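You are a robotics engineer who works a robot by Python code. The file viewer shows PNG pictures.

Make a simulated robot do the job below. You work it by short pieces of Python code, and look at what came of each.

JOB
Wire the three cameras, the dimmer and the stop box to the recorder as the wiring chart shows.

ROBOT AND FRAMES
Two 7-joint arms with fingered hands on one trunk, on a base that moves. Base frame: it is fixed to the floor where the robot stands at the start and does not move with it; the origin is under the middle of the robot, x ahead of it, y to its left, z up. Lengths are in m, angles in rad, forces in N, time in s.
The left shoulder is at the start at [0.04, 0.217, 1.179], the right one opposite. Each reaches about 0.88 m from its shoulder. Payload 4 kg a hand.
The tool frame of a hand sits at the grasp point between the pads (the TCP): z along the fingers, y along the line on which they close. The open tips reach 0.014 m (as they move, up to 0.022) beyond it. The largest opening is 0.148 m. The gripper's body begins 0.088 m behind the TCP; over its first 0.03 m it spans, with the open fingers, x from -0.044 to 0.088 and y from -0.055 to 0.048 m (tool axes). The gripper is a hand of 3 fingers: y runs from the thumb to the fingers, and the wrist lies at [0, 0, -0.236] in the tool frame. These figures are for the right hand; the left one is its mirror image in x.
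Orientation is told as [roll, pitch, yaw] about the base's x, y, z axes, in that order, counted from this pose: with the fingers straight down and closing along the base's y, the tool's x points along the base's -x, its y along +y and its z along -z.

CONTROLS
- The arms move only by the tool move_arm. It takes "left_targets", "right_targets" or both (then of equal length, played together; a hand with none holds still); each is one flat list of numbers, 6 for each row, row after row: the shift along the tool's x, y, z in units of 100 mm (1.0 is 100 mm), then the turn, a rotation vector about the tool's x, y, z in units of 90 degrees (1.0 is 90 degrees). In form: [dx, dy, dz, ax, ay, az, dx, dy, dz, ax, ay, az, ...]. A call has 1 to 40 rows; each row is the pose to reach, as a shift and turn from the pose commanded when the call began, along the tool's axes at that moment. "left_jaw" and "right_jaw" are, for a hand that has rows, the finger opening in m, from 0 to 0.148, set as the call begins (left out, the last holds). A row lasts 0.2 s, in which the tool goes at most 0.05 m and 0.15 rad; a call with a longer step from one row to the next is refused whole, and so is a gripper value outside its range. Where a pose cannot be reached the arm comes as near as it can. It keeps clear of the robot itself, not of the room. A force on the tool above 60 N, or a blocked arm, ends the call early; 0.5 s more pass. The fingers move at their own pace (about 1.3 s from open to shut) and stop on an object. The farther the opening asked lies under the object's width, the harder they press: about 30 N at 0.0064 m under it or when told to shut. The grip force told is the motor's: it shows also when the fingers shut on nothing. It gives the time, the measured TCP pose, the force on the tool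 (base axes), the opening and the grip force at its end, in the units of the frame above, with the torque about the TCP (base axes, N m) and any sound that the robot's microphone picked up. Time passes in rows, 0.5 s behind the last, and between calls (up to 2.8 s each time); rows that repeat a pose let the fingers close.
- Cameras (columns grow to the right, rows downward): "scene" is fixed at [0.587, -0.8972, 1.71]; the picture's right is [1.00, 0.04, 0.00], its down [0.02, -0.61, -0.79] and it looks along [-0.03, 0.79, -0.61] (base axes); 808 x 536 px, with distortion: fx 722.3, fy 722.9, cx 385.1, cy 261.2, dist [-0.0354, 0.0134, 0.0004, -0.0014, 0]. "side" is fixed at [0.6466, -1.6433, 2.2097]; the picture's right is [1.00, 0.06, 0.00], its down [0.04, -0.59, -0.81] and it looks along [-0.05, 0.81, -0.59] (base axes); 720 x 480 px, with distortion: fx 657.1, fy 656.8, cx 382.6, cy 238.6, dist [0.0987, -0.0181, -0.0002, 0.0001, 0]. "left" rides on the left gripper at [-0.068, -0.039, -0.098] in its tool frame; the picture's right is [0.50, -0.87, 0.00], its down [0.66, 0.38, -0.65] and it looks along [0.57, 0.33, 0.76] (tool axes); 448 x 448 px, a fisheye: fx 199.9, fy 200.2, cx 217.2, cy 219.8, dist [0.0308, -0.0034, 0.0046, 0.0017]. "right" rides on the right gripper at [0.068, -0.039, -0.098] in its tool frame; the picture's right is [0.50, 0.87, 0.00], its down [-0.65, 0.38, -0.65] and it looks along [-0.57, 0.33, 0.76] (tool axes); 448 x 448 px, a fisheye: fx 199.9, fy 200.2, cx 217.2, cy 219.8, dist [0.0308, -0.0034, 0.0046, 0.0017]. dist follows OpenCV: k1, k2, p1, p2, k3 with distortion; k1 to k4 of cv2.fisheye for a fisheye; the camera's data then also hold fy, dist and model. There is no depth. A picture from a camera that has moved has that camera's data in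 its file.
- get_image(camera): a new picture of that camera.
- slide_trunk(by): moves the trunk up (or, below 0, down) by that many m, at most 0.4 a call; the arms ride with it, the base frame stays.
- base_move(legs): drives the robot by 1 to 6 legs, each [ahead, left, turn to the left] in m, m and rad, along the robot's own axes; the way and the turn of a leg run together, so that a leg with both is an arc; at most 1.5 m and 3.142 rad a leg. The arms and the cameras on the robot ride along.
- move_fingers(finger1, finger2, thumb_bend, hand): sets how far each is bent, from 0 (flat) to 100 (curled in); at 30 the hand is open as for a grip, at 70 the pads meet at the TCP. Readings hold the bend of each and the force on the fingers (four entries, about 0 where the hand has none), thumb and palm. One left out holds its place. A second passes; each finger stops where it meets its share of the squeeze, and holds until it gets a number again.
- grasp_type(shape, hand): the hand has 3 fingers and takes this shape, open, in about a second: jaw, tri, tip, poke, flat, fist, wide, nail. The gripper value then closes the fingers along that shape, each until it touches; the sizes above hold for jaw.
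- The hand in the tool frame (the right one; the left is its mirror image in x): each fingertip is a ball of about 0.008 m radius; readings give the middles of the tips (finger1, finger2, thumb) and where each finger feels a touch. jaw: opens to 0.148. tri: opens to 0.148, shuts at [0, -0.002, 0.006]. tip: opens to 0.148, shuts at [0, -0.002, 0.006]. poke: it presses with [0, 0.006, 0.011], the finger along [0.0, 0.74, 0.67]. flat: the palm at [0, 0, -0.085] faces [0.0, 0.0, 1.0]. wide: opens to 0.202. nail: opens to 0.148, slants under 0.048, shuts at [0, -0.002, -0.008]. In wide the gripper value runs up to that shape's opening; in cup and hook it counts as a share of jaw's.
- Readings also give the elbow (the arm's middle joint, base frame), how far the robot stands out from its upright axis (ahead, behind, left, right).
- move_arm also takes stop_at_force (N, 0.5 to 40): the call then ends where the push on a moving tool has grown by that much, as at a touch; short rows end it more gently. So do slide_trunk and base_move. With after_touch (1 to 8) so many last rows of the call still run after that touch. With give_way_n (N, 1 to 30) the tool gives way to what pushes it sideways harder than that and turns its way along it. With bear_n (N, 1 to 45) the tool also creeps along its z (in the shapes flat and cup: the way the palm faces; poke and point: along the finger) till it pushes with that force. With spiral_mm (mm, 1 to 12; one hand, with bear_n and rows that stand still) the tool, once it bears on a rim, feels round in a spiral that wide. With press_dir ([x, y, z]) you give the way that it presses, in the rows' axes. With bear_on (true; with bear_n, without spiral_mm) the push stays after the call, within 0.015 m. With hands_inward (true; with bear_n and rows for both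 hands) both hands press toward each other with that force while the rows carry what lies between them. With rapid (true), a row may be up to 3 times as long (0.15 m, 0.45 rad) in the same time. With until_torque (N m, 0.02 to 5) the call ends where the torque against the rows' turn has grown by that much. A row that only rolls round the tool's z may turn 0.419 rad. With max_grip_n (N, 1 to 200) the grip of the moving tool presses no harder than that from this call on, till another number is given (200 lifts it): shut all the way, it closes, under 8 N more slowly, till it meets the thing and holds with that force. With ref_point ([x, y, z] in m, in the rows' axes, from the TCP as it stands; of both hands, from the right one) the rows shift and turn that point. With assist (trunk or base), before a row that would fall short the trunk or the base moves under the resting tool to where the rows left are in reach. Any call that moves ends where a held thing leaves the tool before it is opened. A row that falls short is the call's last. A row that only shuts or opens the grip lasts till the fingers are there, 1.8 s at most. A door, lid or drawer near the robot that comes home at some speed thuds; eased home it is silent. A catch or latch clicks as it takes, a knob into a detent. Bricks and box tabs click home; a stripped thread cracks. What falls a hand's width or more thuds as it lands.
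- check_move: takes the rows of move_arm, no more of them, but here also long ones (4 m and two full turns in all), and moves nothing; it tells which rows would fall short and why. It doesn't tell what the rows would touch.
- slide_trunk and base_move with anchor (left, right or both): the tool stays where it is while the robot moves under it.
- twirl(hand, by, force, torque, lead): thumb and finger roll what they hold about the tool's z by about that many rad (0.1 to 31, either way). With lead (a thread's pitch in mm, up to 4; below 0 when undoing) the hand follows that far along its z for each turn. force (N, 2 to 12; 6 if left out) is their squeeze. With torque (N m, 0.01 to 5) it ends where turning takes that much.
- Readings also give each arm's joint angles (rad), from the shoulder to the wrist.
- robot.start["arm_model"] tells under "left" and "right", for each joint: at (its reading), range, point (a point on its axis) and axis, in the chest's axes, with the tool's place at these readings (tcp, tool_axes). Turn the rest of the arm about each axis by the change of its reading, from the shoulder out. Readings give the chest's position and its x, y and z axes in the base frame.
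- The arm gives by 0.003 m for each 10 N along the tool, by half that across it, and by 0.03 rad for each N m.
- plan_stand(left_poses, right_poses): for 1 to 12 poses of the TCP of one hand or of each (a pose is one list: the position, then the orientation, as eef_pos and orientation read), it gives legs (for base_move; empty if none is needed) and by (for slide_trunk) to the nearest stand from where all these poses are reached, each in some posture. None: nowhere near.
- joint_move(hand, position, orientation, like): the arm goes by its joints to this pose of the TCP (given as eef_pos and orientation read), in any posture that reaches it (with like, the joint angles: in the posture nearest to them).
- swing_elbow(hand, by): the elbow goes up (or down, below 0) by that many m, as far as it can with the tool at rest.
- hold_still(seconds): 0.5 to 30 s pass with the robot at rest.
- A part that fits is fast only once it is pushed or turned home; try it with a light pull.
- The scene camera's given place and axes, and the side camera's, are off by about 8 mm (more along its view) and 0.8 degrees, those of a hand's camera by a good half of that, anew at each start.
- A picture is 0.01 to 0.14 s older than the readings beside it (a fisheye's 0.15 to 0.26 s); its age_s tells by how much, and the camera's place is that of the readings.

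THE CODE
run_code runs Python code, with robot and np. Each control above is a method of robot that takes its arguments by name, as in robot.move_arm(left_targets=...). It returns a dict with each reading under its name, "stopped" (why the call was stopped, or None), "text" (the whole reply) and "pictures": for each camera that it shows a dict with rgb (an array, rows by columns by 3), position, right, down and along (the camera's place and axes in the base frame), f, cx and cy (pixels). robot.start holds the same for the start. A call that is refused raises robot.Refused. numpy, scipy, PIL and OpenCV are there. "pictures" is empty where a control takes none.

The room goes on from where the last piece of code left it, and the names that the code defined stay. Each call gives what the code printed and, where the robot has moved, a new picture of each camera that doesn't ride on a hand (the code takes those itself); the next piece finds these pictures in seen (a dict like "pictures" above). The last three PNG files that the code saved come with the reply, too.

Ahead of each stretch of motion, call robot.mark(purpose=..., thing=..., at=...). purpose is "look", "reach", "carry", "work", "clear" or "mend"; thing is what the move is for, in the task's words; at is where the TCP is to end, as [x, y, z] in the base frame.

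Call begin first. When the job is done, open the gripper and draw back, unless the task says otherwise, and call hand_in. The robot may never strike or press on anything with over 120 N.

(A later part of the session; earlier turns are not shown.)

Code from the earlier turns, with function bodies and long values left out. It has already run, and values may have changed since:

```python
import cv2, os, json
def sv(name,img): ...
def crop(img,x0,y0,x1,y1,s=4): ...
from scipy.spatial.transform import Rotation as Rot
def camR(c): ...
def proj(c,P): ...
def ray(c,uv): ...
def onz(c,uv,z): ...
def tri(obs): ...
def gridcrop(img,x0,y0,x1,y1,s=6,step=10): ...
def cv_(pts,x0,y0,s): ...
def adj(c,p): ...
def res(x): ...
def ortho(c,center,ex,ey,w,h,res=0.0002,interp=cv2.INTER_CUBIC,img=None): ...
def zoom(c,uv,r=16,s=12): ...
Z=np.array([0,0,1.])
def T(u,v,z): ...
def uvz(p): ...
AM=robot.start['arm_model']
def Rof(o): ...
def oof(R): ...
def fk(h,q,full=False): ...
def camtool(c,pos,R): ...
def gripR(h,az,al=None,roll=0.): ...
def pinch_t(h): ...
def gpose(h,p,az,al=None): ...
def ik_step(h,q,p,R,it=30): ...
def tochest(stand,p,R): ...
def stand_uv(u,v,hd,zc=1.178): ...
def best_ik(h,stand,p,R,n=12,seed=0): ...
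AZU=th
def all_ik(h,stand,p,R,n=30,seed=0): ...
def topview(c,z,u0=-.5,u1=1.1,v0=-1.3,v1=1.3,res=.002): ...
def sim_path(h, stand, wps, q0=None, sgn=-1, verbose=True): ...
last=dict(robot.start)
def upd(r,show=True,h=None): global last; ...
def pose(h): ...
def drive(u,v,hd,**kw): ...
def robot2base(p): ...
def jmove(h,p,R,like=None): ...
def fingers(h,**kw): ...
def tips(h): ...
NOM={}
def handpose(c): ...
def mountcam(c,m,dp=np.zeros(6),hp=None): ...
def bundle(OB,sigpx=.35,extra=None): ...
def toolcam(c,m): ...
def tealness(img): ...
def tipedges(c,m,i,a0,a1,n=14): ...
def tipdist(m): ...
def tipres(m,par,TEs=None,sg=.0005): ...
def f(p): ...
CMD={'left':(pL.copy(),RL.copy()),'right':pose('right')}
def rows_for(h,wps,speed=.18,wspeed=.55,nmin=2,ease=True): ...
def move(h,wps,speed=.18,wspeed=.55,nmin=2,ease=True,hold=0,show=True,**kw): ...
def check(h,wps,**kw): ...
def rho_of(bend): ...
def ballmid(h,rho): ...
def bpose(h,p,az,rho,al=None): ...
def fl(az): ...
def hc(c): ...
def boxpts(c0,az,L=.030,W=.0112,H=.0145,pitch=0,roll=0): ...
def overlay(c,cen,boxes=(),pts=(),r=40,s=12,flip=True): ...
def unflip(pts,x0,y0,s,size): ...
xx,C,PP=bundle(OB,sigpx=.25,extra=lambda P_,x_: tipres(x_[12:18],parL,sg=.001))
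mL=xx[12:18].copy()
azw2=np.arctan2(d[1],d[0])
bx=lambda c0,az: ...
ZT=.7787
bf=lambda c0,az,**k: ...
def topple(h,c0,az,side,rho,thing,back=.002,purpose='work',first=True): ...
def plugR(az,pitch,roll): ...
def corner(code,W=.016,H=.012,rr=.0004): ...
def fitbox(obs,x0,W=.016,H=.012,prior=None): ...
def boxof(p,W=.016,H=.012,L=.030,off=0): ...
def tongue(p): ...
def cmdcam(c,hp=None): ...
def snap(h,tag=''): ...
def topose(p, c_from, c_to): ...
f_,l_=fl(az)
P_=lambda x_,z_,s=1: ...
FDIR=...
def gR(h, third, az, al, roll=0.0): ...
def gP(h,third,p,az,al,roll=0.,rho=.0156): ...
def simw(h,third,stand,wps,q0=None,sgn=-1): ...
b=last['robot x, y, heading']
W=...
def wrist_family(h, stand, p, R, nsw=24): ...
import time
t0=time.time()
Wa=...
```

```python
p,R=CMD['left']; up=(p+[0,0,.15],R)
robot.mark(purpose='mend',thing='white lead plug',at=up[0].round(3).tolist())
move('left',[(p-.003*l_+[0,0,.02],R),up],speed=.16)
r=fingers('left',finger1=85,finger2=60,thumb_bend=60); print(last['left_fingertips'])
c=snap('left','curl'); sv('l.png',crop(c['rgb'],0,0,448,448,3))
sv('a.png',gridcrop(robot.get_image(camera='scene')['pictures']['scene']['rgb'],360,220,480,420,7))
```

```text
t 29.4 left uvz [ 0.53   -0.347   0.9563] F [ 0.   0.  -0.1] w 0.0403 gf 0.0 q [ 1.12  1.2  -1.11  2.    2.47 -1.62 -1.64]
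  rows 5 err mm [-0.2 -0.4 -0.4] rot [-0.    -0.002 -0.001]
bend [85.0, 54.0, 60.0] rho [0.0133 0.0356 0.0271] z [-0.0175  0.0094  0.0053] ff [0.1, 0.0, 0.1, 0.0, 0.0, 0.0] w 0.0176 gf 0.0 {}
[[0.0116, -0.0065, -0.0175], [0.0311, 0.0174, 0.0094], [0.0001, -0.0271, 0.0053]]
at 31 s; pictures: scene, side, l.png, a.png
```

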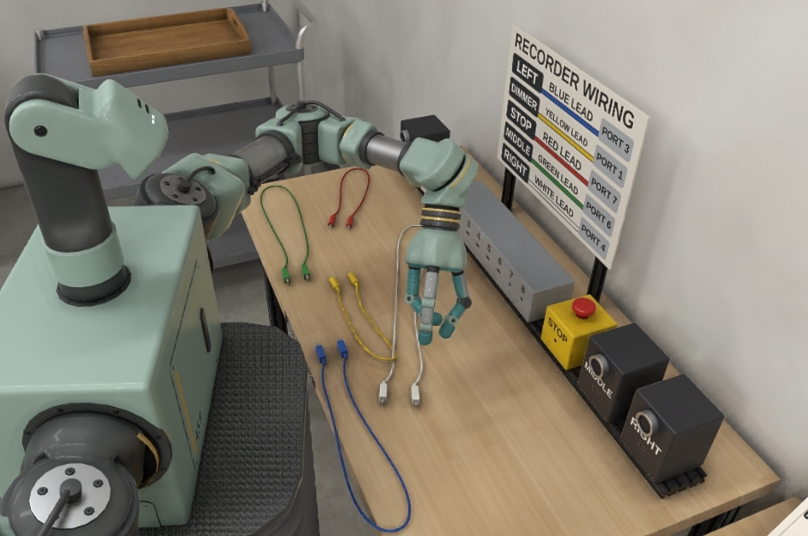

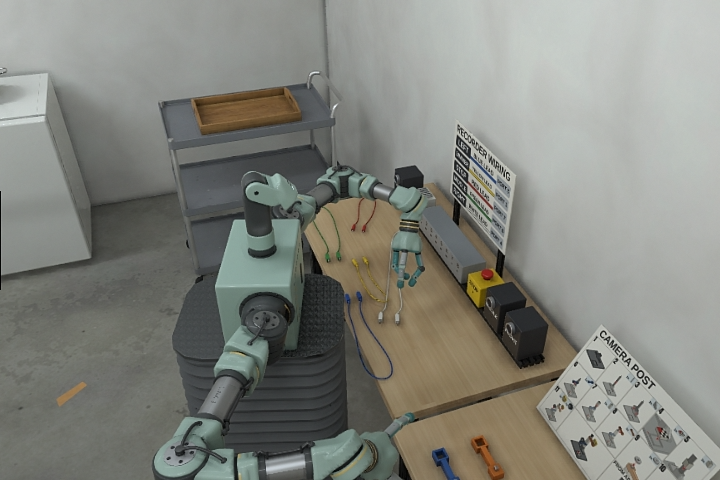

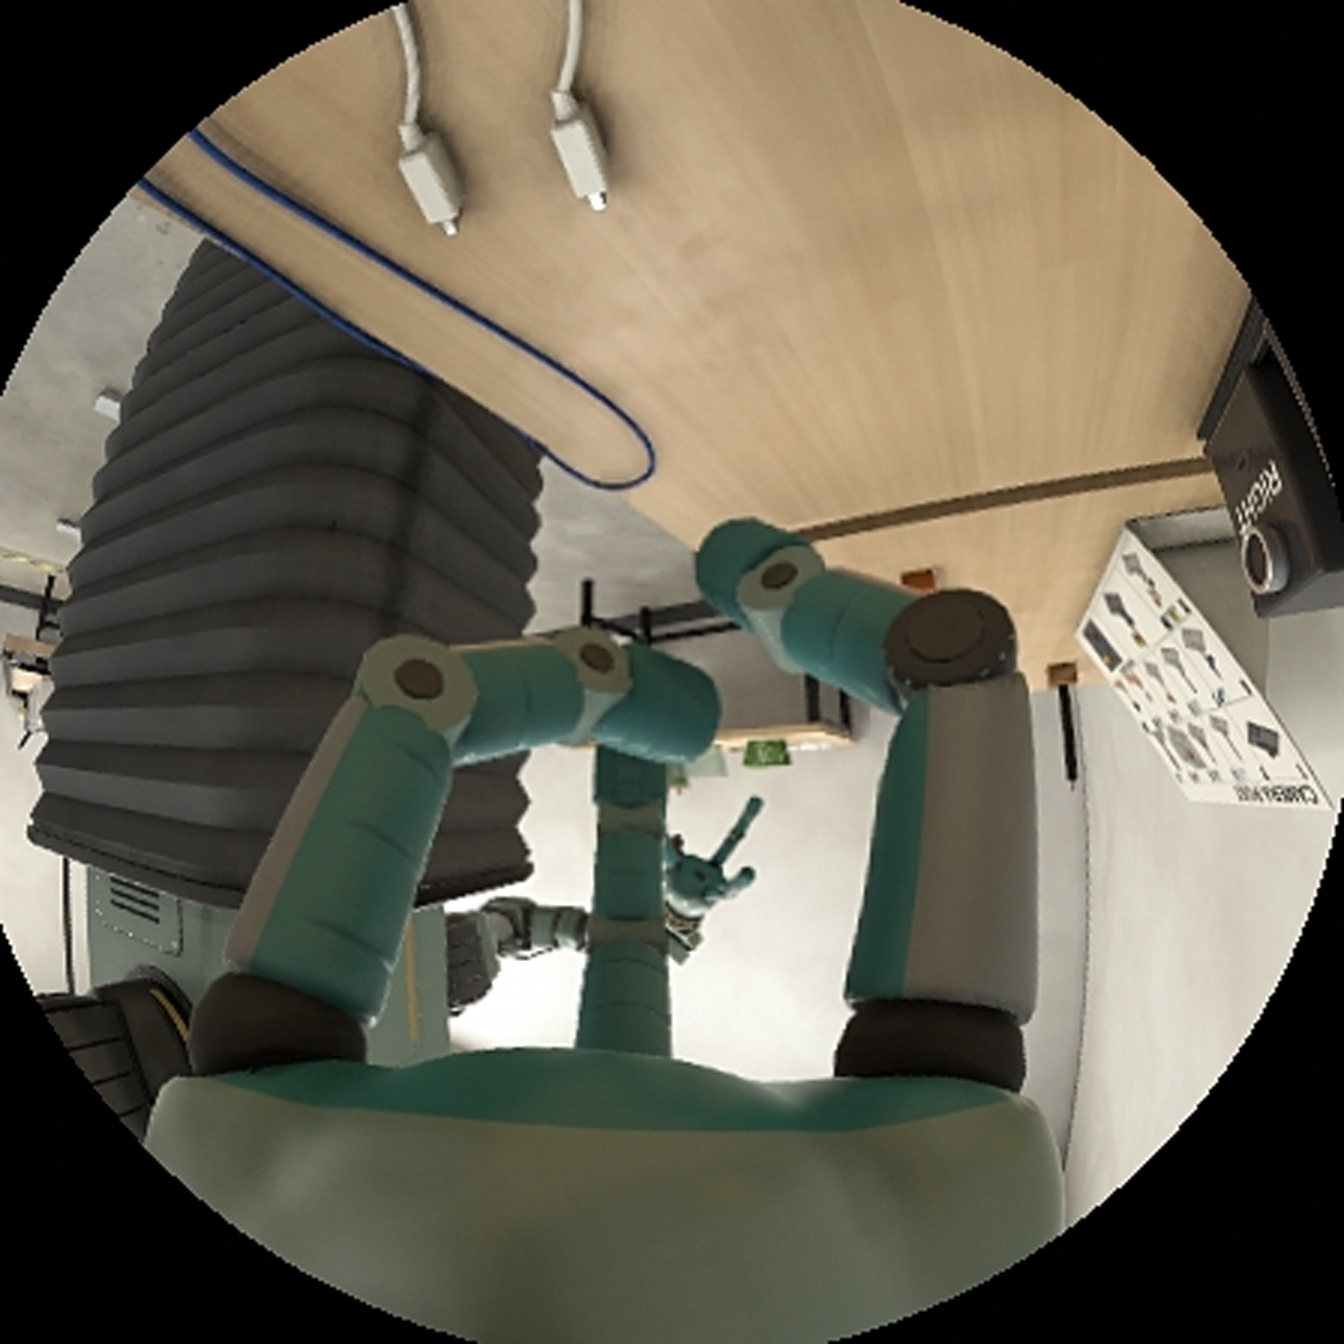

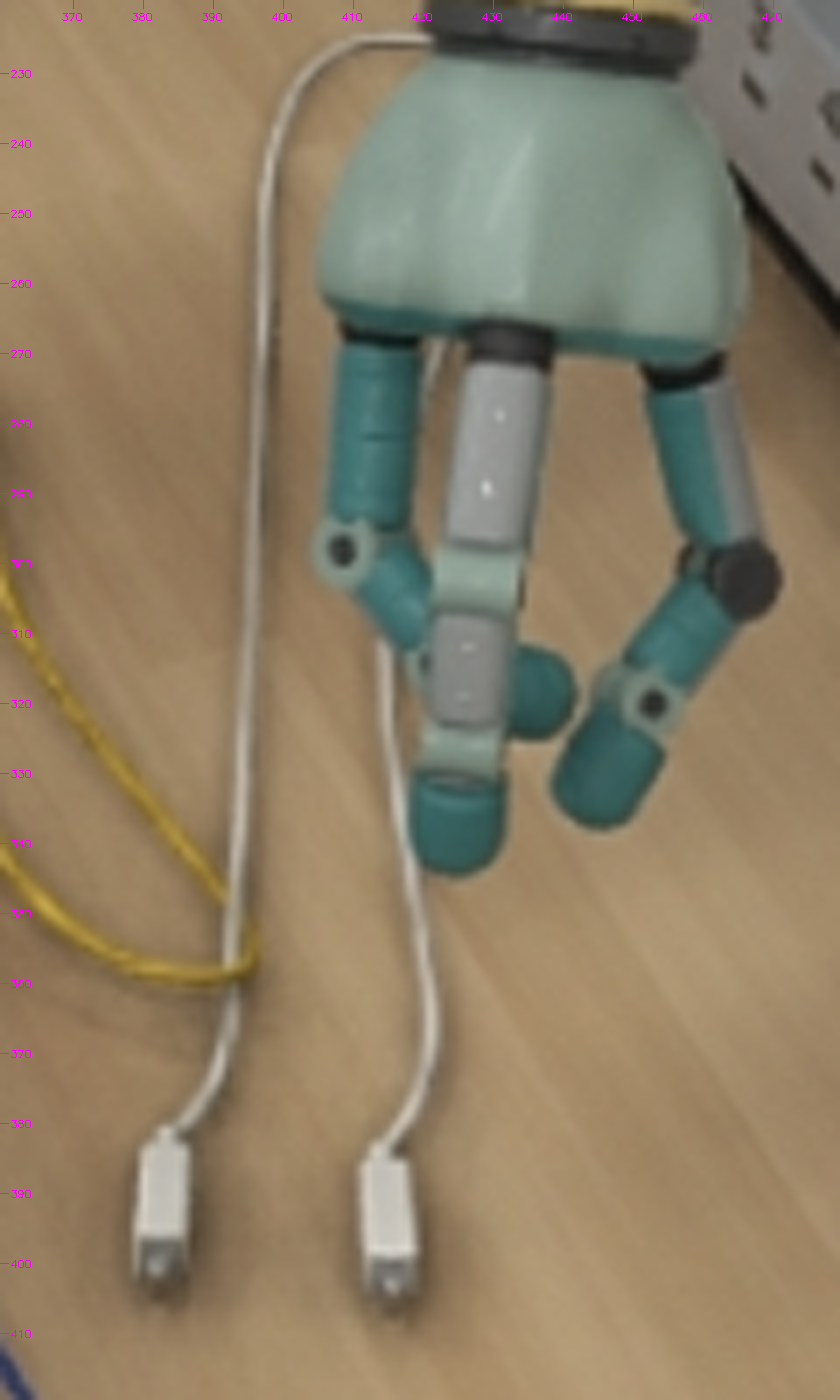

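```python
cc=cmdcam(c); Sn=dict(C['S'],rgb=seen['scene']['rgb'])
oc=lambda d: cv_(d,0,0,3)
pw2=fitbox([(cc,oc(dict(rRt=(551,125),rLt=(581,117),fRt=(579,199),fLt=(606,191)))),(Sn,cv_(dict(rRt=(359,1156),rLt=(409,1154),fRt=(366,1258),fLt=(417,1256)),360,220,7))],np.r_[T(.52,-.33,ZT+.008),azw2,0,0],W=.012,H=.016,prior=np.array([1,1,.001,1,.01,.01]))
pw1=fitbox([(cc,oc(dict(rRt=(398,163),rLt=(427,151),fRt=(429,224),fLt=(454,213)))),(Sn,cv_(dict(rRt=(141,1138),rLt=(191,1140),fRt=(135,1236),fLt=(186,1238)),360,220,7))],np.r_[T(.476,-.307,ZT+.008),azw2,0,0],W=.012,H=.016,prior=np.array([1,1,.001,1,.01,.01]))
AL=np.radians(46); DEL=np.radians(8)
f_,l_=fl(pw2[3])
pP,RP=gP('left','f1',pw2[:3]-.02*f_+[0,0,.15],pw2[3],AL,DEL)
stand=(b[0],b[1],b[2],1.178); Rb=Rot.from_euler('z',b[2]).as_matrix()
qP,e=ik_step('left',[1.2,1.43,-1.47,1.95,-1.13,1.15,2.24],*tochest(stand,pP,RP),100); print(qP,e)
q0=np.array(last['left_joint angles'])
for s in np.linspace(0,1,11):
    t,Rr=fk('left',q0*(1-s)+qP*s); print(uvz(robot2base(t+[0,0,1.178])).round(2),uvz(robot2base(t+Rr@[-.08,-.045,-.098]+[0,0,1.178])).round(2))
```

```text
centre [ 0.5216 -0.3301  0.7859] az -109.7 pitch 0.2 roll 0.1 rms 1.52 sd [0.2 0.2 0.3] [0.6 0.5 0.6]
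centre [ 0.4736 -0.306   0.7865] az -114.9 pitch -0.5 roll -0.2 rms 1.18 sd [0.2 0.2 0.3] [0.6 0.5 0.6]
[ 1.2588  1.4529 -1.4777  2.0419 -1.2558  1.0993  2.5393] 2.6321952878439237e-05
[ 0.52 -0.35  0.96] [ 0.59 -0.23  0.98]
[ 0.6  -0.35  0.95] [ 0.59 -0.22  0.98]
[ 0.67 -0.34  0.96] [ 0.6  -0.23  0.98]
[ 0.72 -0.34  1.  ] [ 0.62 -0.25  0.98]
[ 0.74 -0.35  1.05] [ 0.64 -0.28  1.  ]
[ 0.74 -0.36  1.09] [ 0.63 -0.31  1.03]
[ 0.7  -0.38  1.11] [ 0.6  -0.33  1.05]
[ 0.65 -0.39  1.1 ] [ 0.55 -0.32  1.06]
[ 0.6  -0.39  1.07] [ 0.5  -0.3   1.05]
[ 0.56 -0.37  1.01] [ 0.47 -0.27  1.05]
[ 0.53 -0.31  0.95] [ 0.45 -0.25  1.04]
at 31 s; pictures: none, as the robot has not moved
```

```python
robot.mark(purpose='reach',thing='white lead plug',at=pP.round(3).tolist())
try:
    r=jmove('left',pP,RP,qP); CMD['left']=(pP.copy(),RP.copy()); tips('left')
    r=fingers('left',finger1=88,finger2=64,thumb_bend=64); print(last['left_fingertips'])
    c=snap('left','pre2'); cc=cmdcam(c)
    sv('l.png',crop(c['rgb'],0,0,448,448,3))
    sv('a.png',overlay(cc,pw2[:3],[boxof(pw2,.012,.016),boxof(pw1,.012,.016)],r=40,s=12,flip=False))
except robot.Refused as e: print('refused',e)
```

```text
t 36.5 left uvz [ 0.5265 -0.3135  0.9471] F [0.2 0.2 0.3] w 0.0097 gf 0.0 q [ 1.32  1.47 -1.53  2.07 -1.25  1.09  2.54]
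bend [85.0, 60.0, 62.0] rho [0.0133 0.0266 0.0192] z [-0.0175  0.0063 -0.0005] ff [0.0, 0.1, 0.0, 0.0, 0.0, 0.1] w 0.0097 gf 0.0 {}
bend [88.0, 64.0, 65.0] rho [0.0163 0.0201 0.012 ] z [-0.0219  0.0055 -0.0014] ff [0.1, 0.1, 0.0, 0.0, 0.0, 0.0] w 0.0115 gf 0.0 {}
[[0.0144, -0.0076, -0.0219], [0.0176, 0.0097, 0.0055], [-0.0011, -0.0119, -0.0014]]
crop origin 249 133 scale 12 size 960
at 37 s; pictures: scene, side, l.png, a.png
```

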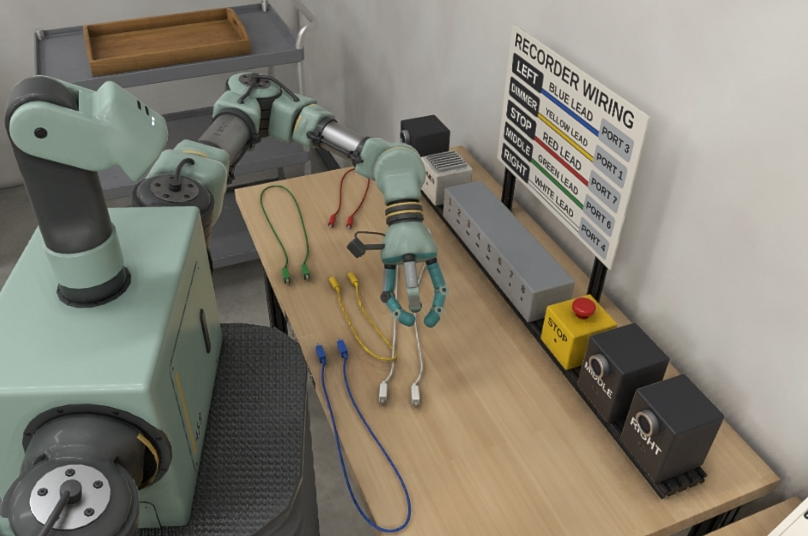

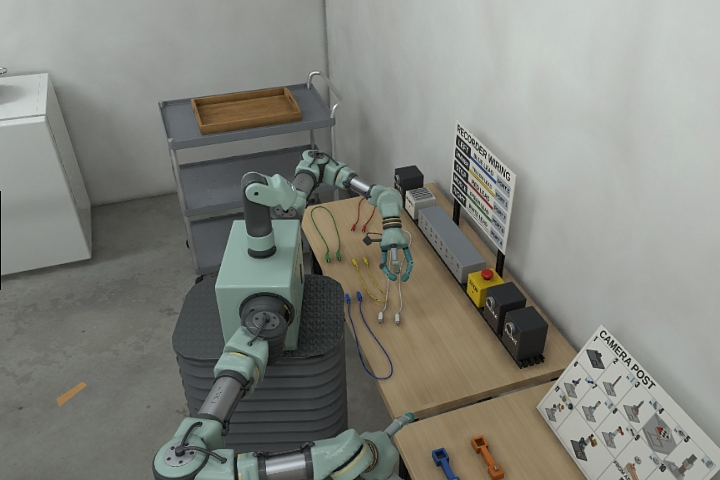

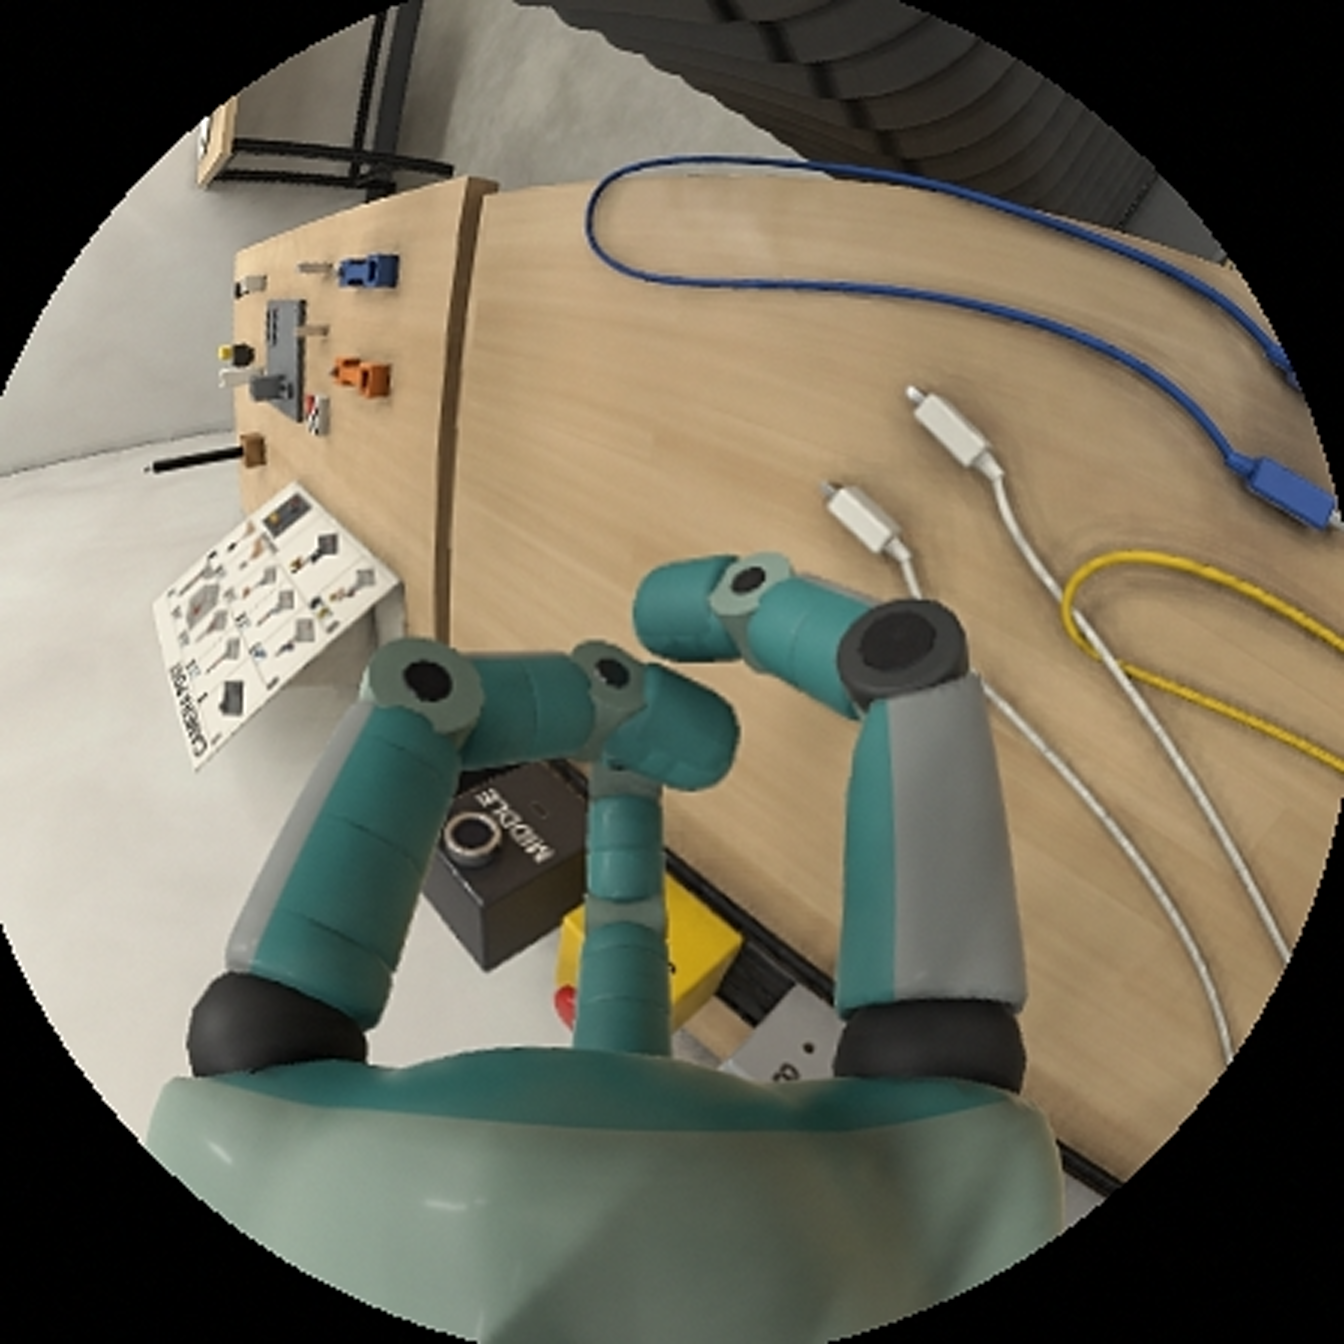

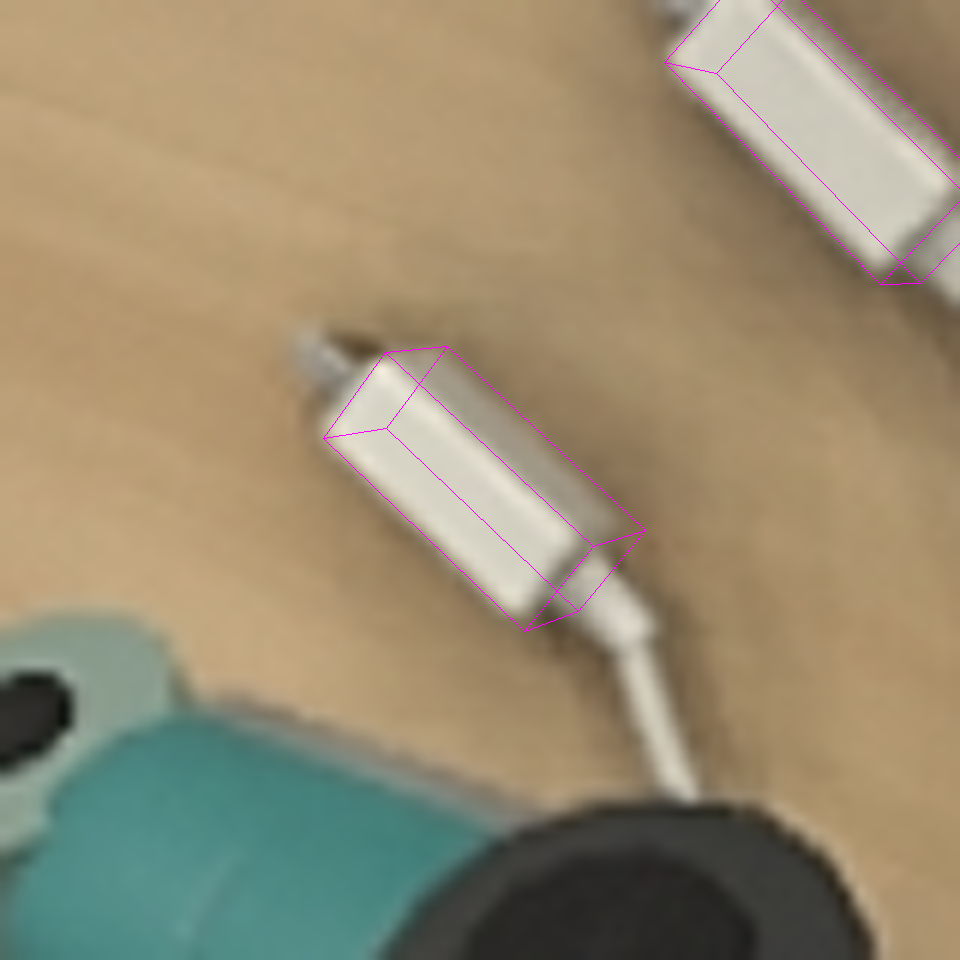

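```python
tc=toolcam(c,mL)
J={'f1':{30:[(190,635),(236,494)],57:[(268,637),(405,544)],85:[(420,678),(595,657)],88:[(428,680),(610,672)]},
   'th':{30:[(1038,630),(1009,481)],57:[(973,630),(813,562)],60:[(950,630),(779,575)],65:[(897,640),(748,580)]}}
TP={'f1':{30:(82,6.2),57:(31.9,6.1),85:(-13.3,-17.5),88:(-16.3,-21.9)},'th':{30:(81.7,6),57:(32.6,5.8),60:(27.1,5.3),65:(12,-1.4)}}
for w in(.008,.0095):
  print('half width',w)
  for fn in J:
    e=FDIR['left'][fn]; n=np.cross(Z,e); n=n*np.sign(n@tc['position'])
    for bd,pts in J[fn].items():
        o=[]
        for uv in pts:
            d=ray(tc,np.array(uv)/3-.5)[0]; t=(w-tc['position']@n)/(d@n); p=tc['position']+t*d; o.append(np.array([p@e,p[2]])*1000)
        tp=np.array(TP[fn][bd]); ang=lambda v: np.degrees(np.arctan2(-v[0],v[1])).round(0)
        print(fn,bd,o[0].round(1),o[1].round(1),tp,'L2 %.1f L3 %.1f'%(np.linalg.norm(o[1]-o[0]),np.linalg.norm(tp-o[1])),ang(o[1]-o[0]),ang(tp-o[1]))
sv('a.png',gridcrop(seen['scene']['rgb'],340,200,470,340,9))
e=tipedges(c,mL,2,-260,-110); im=crop(c['rgb'],180,160,300,280,9).copy()
for p in e: cv2.circle(im,(int((p[0]-180+.5)*9),int((p[1]-160+.5)*9)),2,(255,0,255),-1)
for tp in c['tips']:
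    p=proj(tc,tp)[0]; cv2.circle(im,(int((p[0]-180+.5)*9),int((p[1]-160+.5)*9)),3,(255,255,0),-1)
sv('b.png',im)
```

```text
half width 0.008
f1 30 [ 66.8 -45.6] [ 78.2 -14.2] [82.   6.2] L2 33.4 L3 20.7 -20.0 -11.0
f1 57 [ 57.2 -40.4] [47.1 -8.2] [31.9  6.1] L2 33.7 L3 20.9 18.0 47.0
f1 85 [ 35.2 -36.5] [  8.8 -16.7] [-13.3 -17.5] L2 33.0 L3 22.1 53.0 92.0
f1 88 [ 34.  -36.2] [  5.7 -18.9] [-16.3 -21.9] L2 33.2 L3 22.2 59.0 98.0
th 30 [ 66.4 -45.9] [ 78.7 -14.6] [81.7  6. ] L2 33.7 L3 20.8 -22.0 -8.0
th 57 [ 59.1 -41.4] [ 42.9 -12.9] [32.6  5.8] L2 32.8 L3 21.3 30.0 29.0
th 60 [ 56.5 -39.8] [ 36.8 -12.2] [27.1  5.3] L2 33.9 L3 20.0 36.0 29.0
th 65 [ 49.5 -37.6] [31.3 -9.6] [12.  -1.4] L2 33.3 L3 21.0 33.0 67.0
half width 0.0095
f1 30 [ 66.  -46.8] [ 77.2 -16.1] [82.   6.2] L2 32.6 L3 22.8 -20.0 -12.0
f1 57 [ 56.7 -41.7] [ 46.8 -10.3] [31.9  6.1] L2 32.9 L3 22.1 18.0 42.0
f1 85 [ 35.2 -37.9] [  9.4 -18.5] [-13.3 -17.5] L2 32.3 L3 22.7 53.0 87.0
f1 88 [ 34.  -37.7] [  6.4 -20.7] [-16.3 -21.9] L2 32.5 L3 22.7 59.0 93.0
th 30 [ 65.8 -47.3] [ 77.8 -16.8] [81.7  6. ] L2 32.8 L3 23.1 -22.0 -10.0
th 57 [ 58.8 -42.9] [ 43. -15.] [32.6  5.8] L2 32.0 L3 23.3 30.0 26.0
th 60 [ 56.2 -41.3] [ 37.  -14.4] [27.1  5.3] L2 33.0 L3 22.0 36.0 27.0
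th 65 [ 49.4 -39.1] [ 31.7 -11.9] [12.  -1.4] L2 32.5 L3 22.3 33.0 62.0
at 37 s; pictures: a.png, b.png
```

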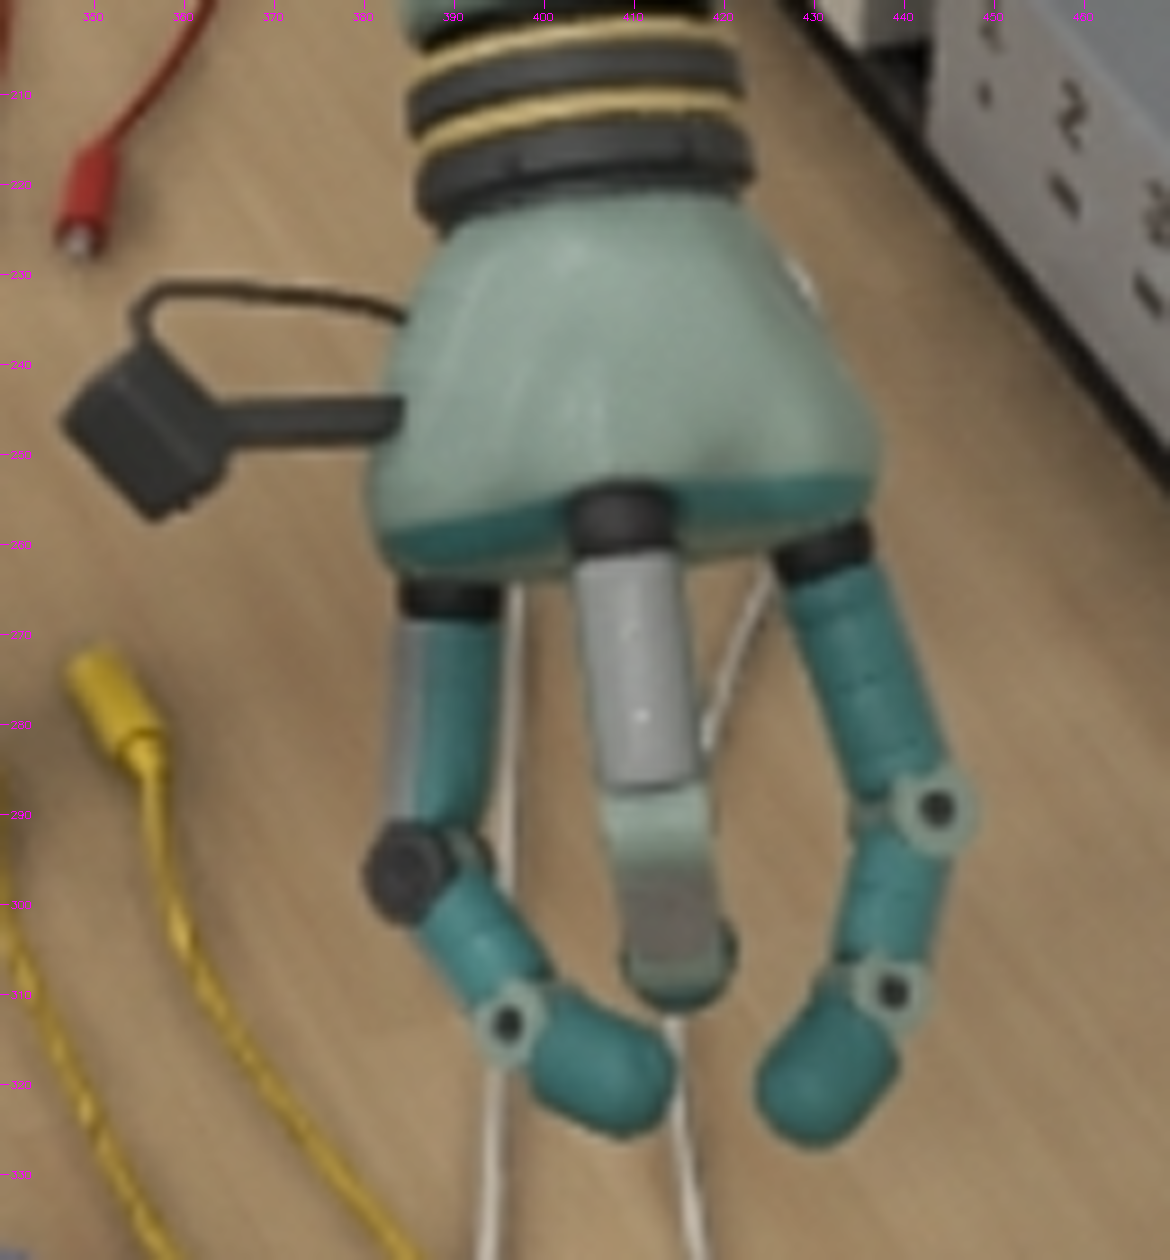

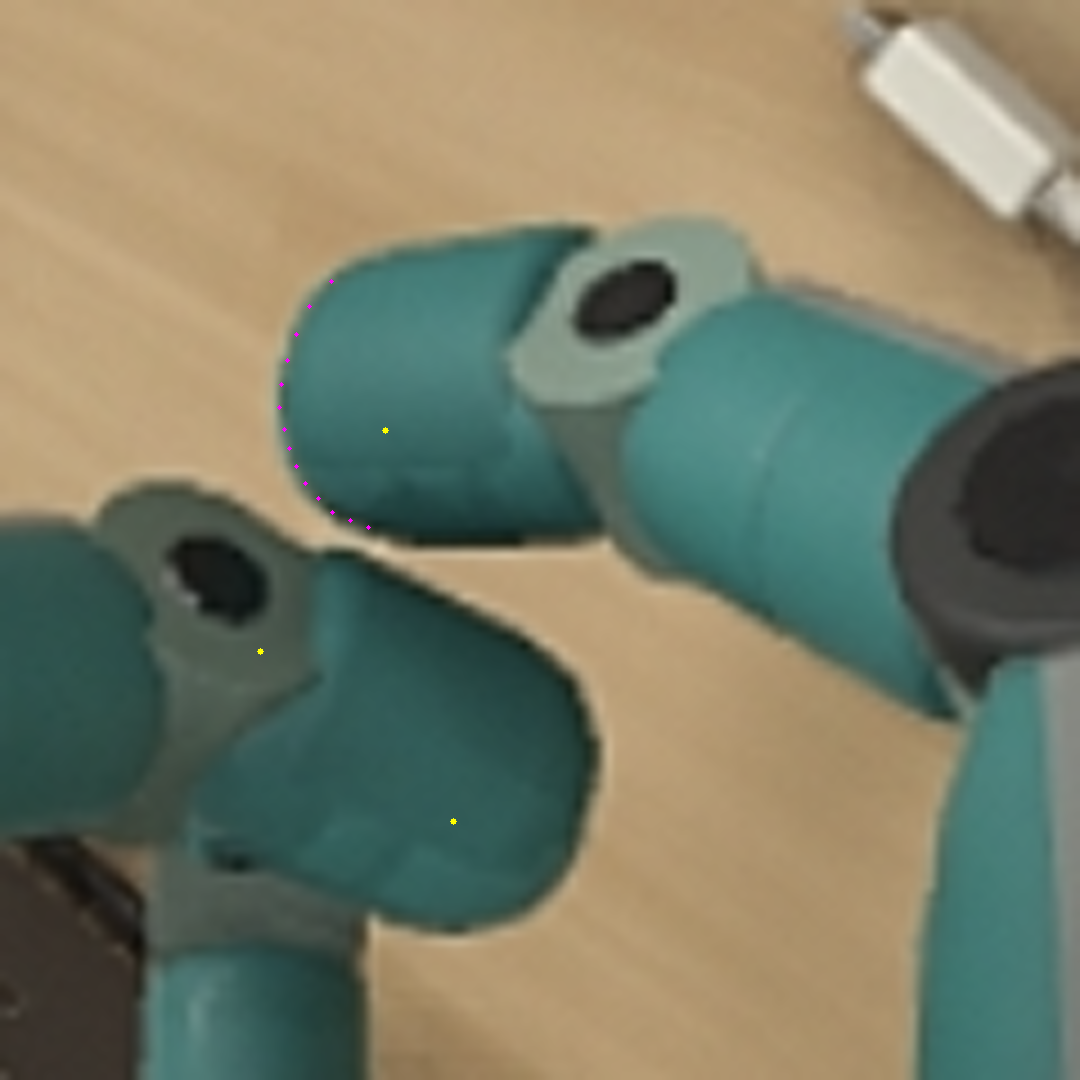

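```python
def chain(h,fn,tip,slant):
    # ball centre, distal joint, middle joint, knuckle in the tool frame from the reported tip and the distal link's slant (deg)
    e=FDIR[h][fn]; tip=np.array(tip); s=np.radians(slant)
    d=-np.sin(s)*e+np.cos(s)*Z; back=np.cos(s)*e+np.sin(s)*Z
    Dj=tip-.0213*d; B=tip-.0008*d+.0020*back
    K=np.array([.038,-.085]); D2=np.array([Dj@e,Dj[2]]); v=D2-K; L=np.linalg.norm(v); l1,l2=.0485,.0333
    a=(l1**2-l2**2+L**2)/(2*L); hh=np.sqrt(max(l1**2-a**2,0)); M2=K+a*v/L+hh*np.array([v[1],-v[0]])/L
    return np.array([B,Dj,M2[0]*e+M2[1]*Z,K[0]*e+K[1]*Z])
def pinchframe(h,third,A,B,al):
    # A: right ball, B: left ball.  returns midpoint and the matrix of (forward,left,up) in the tool frame
    n=(B-A)/np.linalg.norm(B-A); zz=Z-(Z@n)*n; zz/=np.linalg.norm(zz); e=np.cross(zz,n); e*=np.sign(e@FDIR[h][third])
    f=np.cos(al)*e+np.sin(al)*zz; up=np.sin(al)*e-np.cos(al)*zz
    assert np.cross(f,n)@up>0
    return (A+B)/2,np.c_[f,n,up]
FD=FDIR['left']
for rt,rf in((12,18.5),(15,15.5),(18,12.5)):
  for al in(38,46):
    ct=chain('left','th',FD['th']*rt/1000-.0012*Z,67-(rt-12)*1.1); cf=chain('left','f2',FD['f2']*rf/1000+.0055*Z,47+(32-rf)*.55); c3=chain('left','f1',FD['f1']*-.0163-.0219*Z,98)
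    m,Mx=pinchframe('left','f1',ct[0],cf[0],np.radians(al))
    print('rho',rt,rf,'al',al,'dist %.1f'%(np.linalg.norm(ct[0]-cf[0])*1000))
    for nme,ch in(('thumb',ct),('f2',cf),('third',c3)): print('   ',nme,((ch-m)@Mx*1000).round(0).tolist())
    print('    cam',((NOM['left'][0]+mL[:3]-m)@Mx*1000).round(0),'wrist',((-.236*Z-m)@Mx*1000).round(0))
```

```text
rho 12 18.5 al 38 dist 30.2
    thumb [[0.0, -15.0, 0.0], [-13.0, -31.0, -1.0], [-36.0, -51.0, 12.0], [-60.0, -52.0, 54.0]]
    f2 [[-0.0, 15.0, -0.0], [-15.0, 26.0, 9.0], [-39.0, 31.0, 32.0], [-63.0, 12.0, 69.0]]
    third [[-20.0, -7.0, 13.0], [-3.0, -9.0, 24.0], [9.0, -16.0, 55.0], [-16.0, -27.0, 95.0]]
    cam [-23. -98.  85.] wrist [-137.  -54.  189.]
rho 12 18.5 al 46 dist 30.2
    thumb [[0.0, -15.0, 0.0], [-12.0, -31.0, -3.0], [-37.0, -51.0, 6.0], [-67.0, -52.0, 45.0]]
    f2 [[-0.0, 15.0, -0.0], [-16.0, 26.0, 7.0], [-43.0, 31.0, 26.0], [-72.0, 12.0, 60.0]]
    third [[-21.0, -7.0, 10.0], [-6.0, -9.0, 24.0], [1.0, -16.0, 56.0], [-29.0, -27.0, 92.0]]
    cam [-35. -98.  81.] wrist [-162.  -54.  168.]
rho 15 15.5 al 38 dist 30.1
    thumb [[0.0, -15.0, -0.0], [-12.0, -32.0, 0.0], [-34.0, -53.0, 14.0], [-57.0, -51.0, 56.0]]
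    f2 [[-0.0, 15.0, -0.0], [-16.0, 26.0, 8.0], [-41.0, 30.0, 29.0], [-66.0, 13.0, 67.0]]
    third [[-20.0, -5.0, 13.0], [-3.0, -5.0, 25.0], [9.0, -9.0, 56.0], [-16.0, -20.0, 97.0]]
    cam [-17. -92.  90.] wrist [-137.  -52.  189.]
rho 15 15.5 al 46 dist 30.1
    thumb [[0.0, -15.0, 0.0], [-12.0, -32.0, -1.0], [-35.0, -53.0, 9.0], [-65.0, -51.0, 47.0]]
    f2 [[-0.0, 15.0, -0.0], [-17.0, 26.0, 5.0], [-44.0, 30.0, 23.0], [-74.0, 13.0, 58.0]]
    third [[-21.0, -5.0, 10.0], [-6.0, -5.0, 25.0], [1.0, -9.0, 57.0], [-30.0, -20.0, 93.0]]
    cam [-30. -92.  87.] wrist [-162.  -52.  168.]
rho 18 12.5 al 38 dist 30.2
    thumb [[-0.0, -15.0, -0.0], [-11.0, -33.0, 2.0], [-31.0, -55.0, 16.0], [-55.0, -50.0, 58.0]]
    f2 [[0.0, 15.0, 0.0], [-17.0, 25.0, 6.0], [-42.0, 28.0, 27.0], [-69.0, 14.0, 65.0]]
    third [[-20.0, -3.0, 14.0], [-4.0, -1.0, 26.0], [7.0, -3.0, 57.0], [-18.0, -13.0, 98.0]]
    cam [-13. -85.  96.] wrist [-138.  -49.  190.]
rho 18 12.5 al 46 dist 30.2
    thumb [[0.0, -15.0, -0.0], [-11.0, -33.0, 1.0], [-33.0, -55.0, 11.0], [-62.0, -50.0, 50.0]]
    f2 [[0.0, 15.0, 0.0], [-17.0, 25.0, 4.0], [-46.0, 28.0, 21.0], [-77.0, 14.0, 55.0]]
    third [[-22.0, -3.0, 11.0], [-7.0, -1.0, 25.0], [-1.0, -3.0, 58.0], [-31.0, -13.0, 94.0]]
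    cam [-26. -85.  93.] wrist [-163.  -49.  169.]
at 37 s; pictures: none, as the robot has not moved
```

```python
def balls(h='left'):
    t=np.array(last[h+'_fingertips']); rt=np.hypot(*t[2,:2])*1000; rf=np.hypot(*t[1,:2])*1000
    return chain(h,'th',t[2],67-(rt-12)*1.1)[0],chain(h,'f2',t[1],47+(32-rf)*.55)[0]
def framepose(m,Mx,p,az,pitch=0,roll=0):
    R=plugR(az,pitch,roll)@Mx.T; return np.array(p)-R@m,R
r=fingers('left',thumb_bend=60); print(last['left_fingertips'])
A,B=balls(); print('gap',np.linalg.norm(A-B)-.019)
AL=np.radians(42); m,Mx=pinchframe('left','f1',A,B,AL)
f_,l_=fl(pw2[3]); g=pw2[:3]*[1,1,0]-.0062*f_
tgt=framepose(m,Mx,g+(ZT+.036)*Z,pw2[3])
print(check('left',[tgt]))
robot.mark(purpose='reach',thing='white lead plug',at=tgt[0].round(3).tolist())
move('left',[tgt],speed=.13,hold=1)
c=snap('left','w2e'); cc=cmdcam(c); tips('left')
sv('a.png',overlay(cc,pw2[:3],[boxof(pw2,.012,.016),boxof(pw1,.012,.016)],r=60,s=9,flip=False))
sv('b.png',gridcrop(robot.get_image(camera='scene')['pictures']['scene']['rgb'],350,320,470,425,9))
```

```text
bend [88.0, 64.0, 62.0] rho [0.0163 0.0201 0.0185] z [-0.0219  0.0055 -0.0006] ff [0.0, 0.0, 0.0, 0.0, 0.0, 0.0] w 0.0139 gf 0.1 {}
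[[0.0144, -0.0076, -0.0219], [0.0176, 0.0097, 0.0055], [0.0001, -0.0185, -0.0006]]
gap 0.017722747529480953
every row is in reach
left fingertips at the last pose, as now bent (base frame): [[0.603, -0.067, 0.831], [0.626, -0.088, 0.816], [0.592, -0.089, 0.816]]
t 39.9 left uvz [ 0.5203 -0.3287  0.8248] F [ 0.2 -0.1  0.5] w 0.0139 gf 0.0 q [ 1.09  1.36 -1.65  2.05 -1.41  0.69  2.75]
  rows 6 err mm [0.  0.4 0.3] rot [-0.003  0.001  0.   ]
bend [88.0, 64.0, 62.0] rho [0.0163 0.0201 0.0185] z [-0.0219  0.0055 -0.0006] ff [0.0, 0.1, 0.0, 0.0, 0.1, 0.0] w 0.0139 gf 0.0 {}
crop origin 179 140 scale 9 size 1080
at 40 s; pictures: scene, side, a.png, b.png
```

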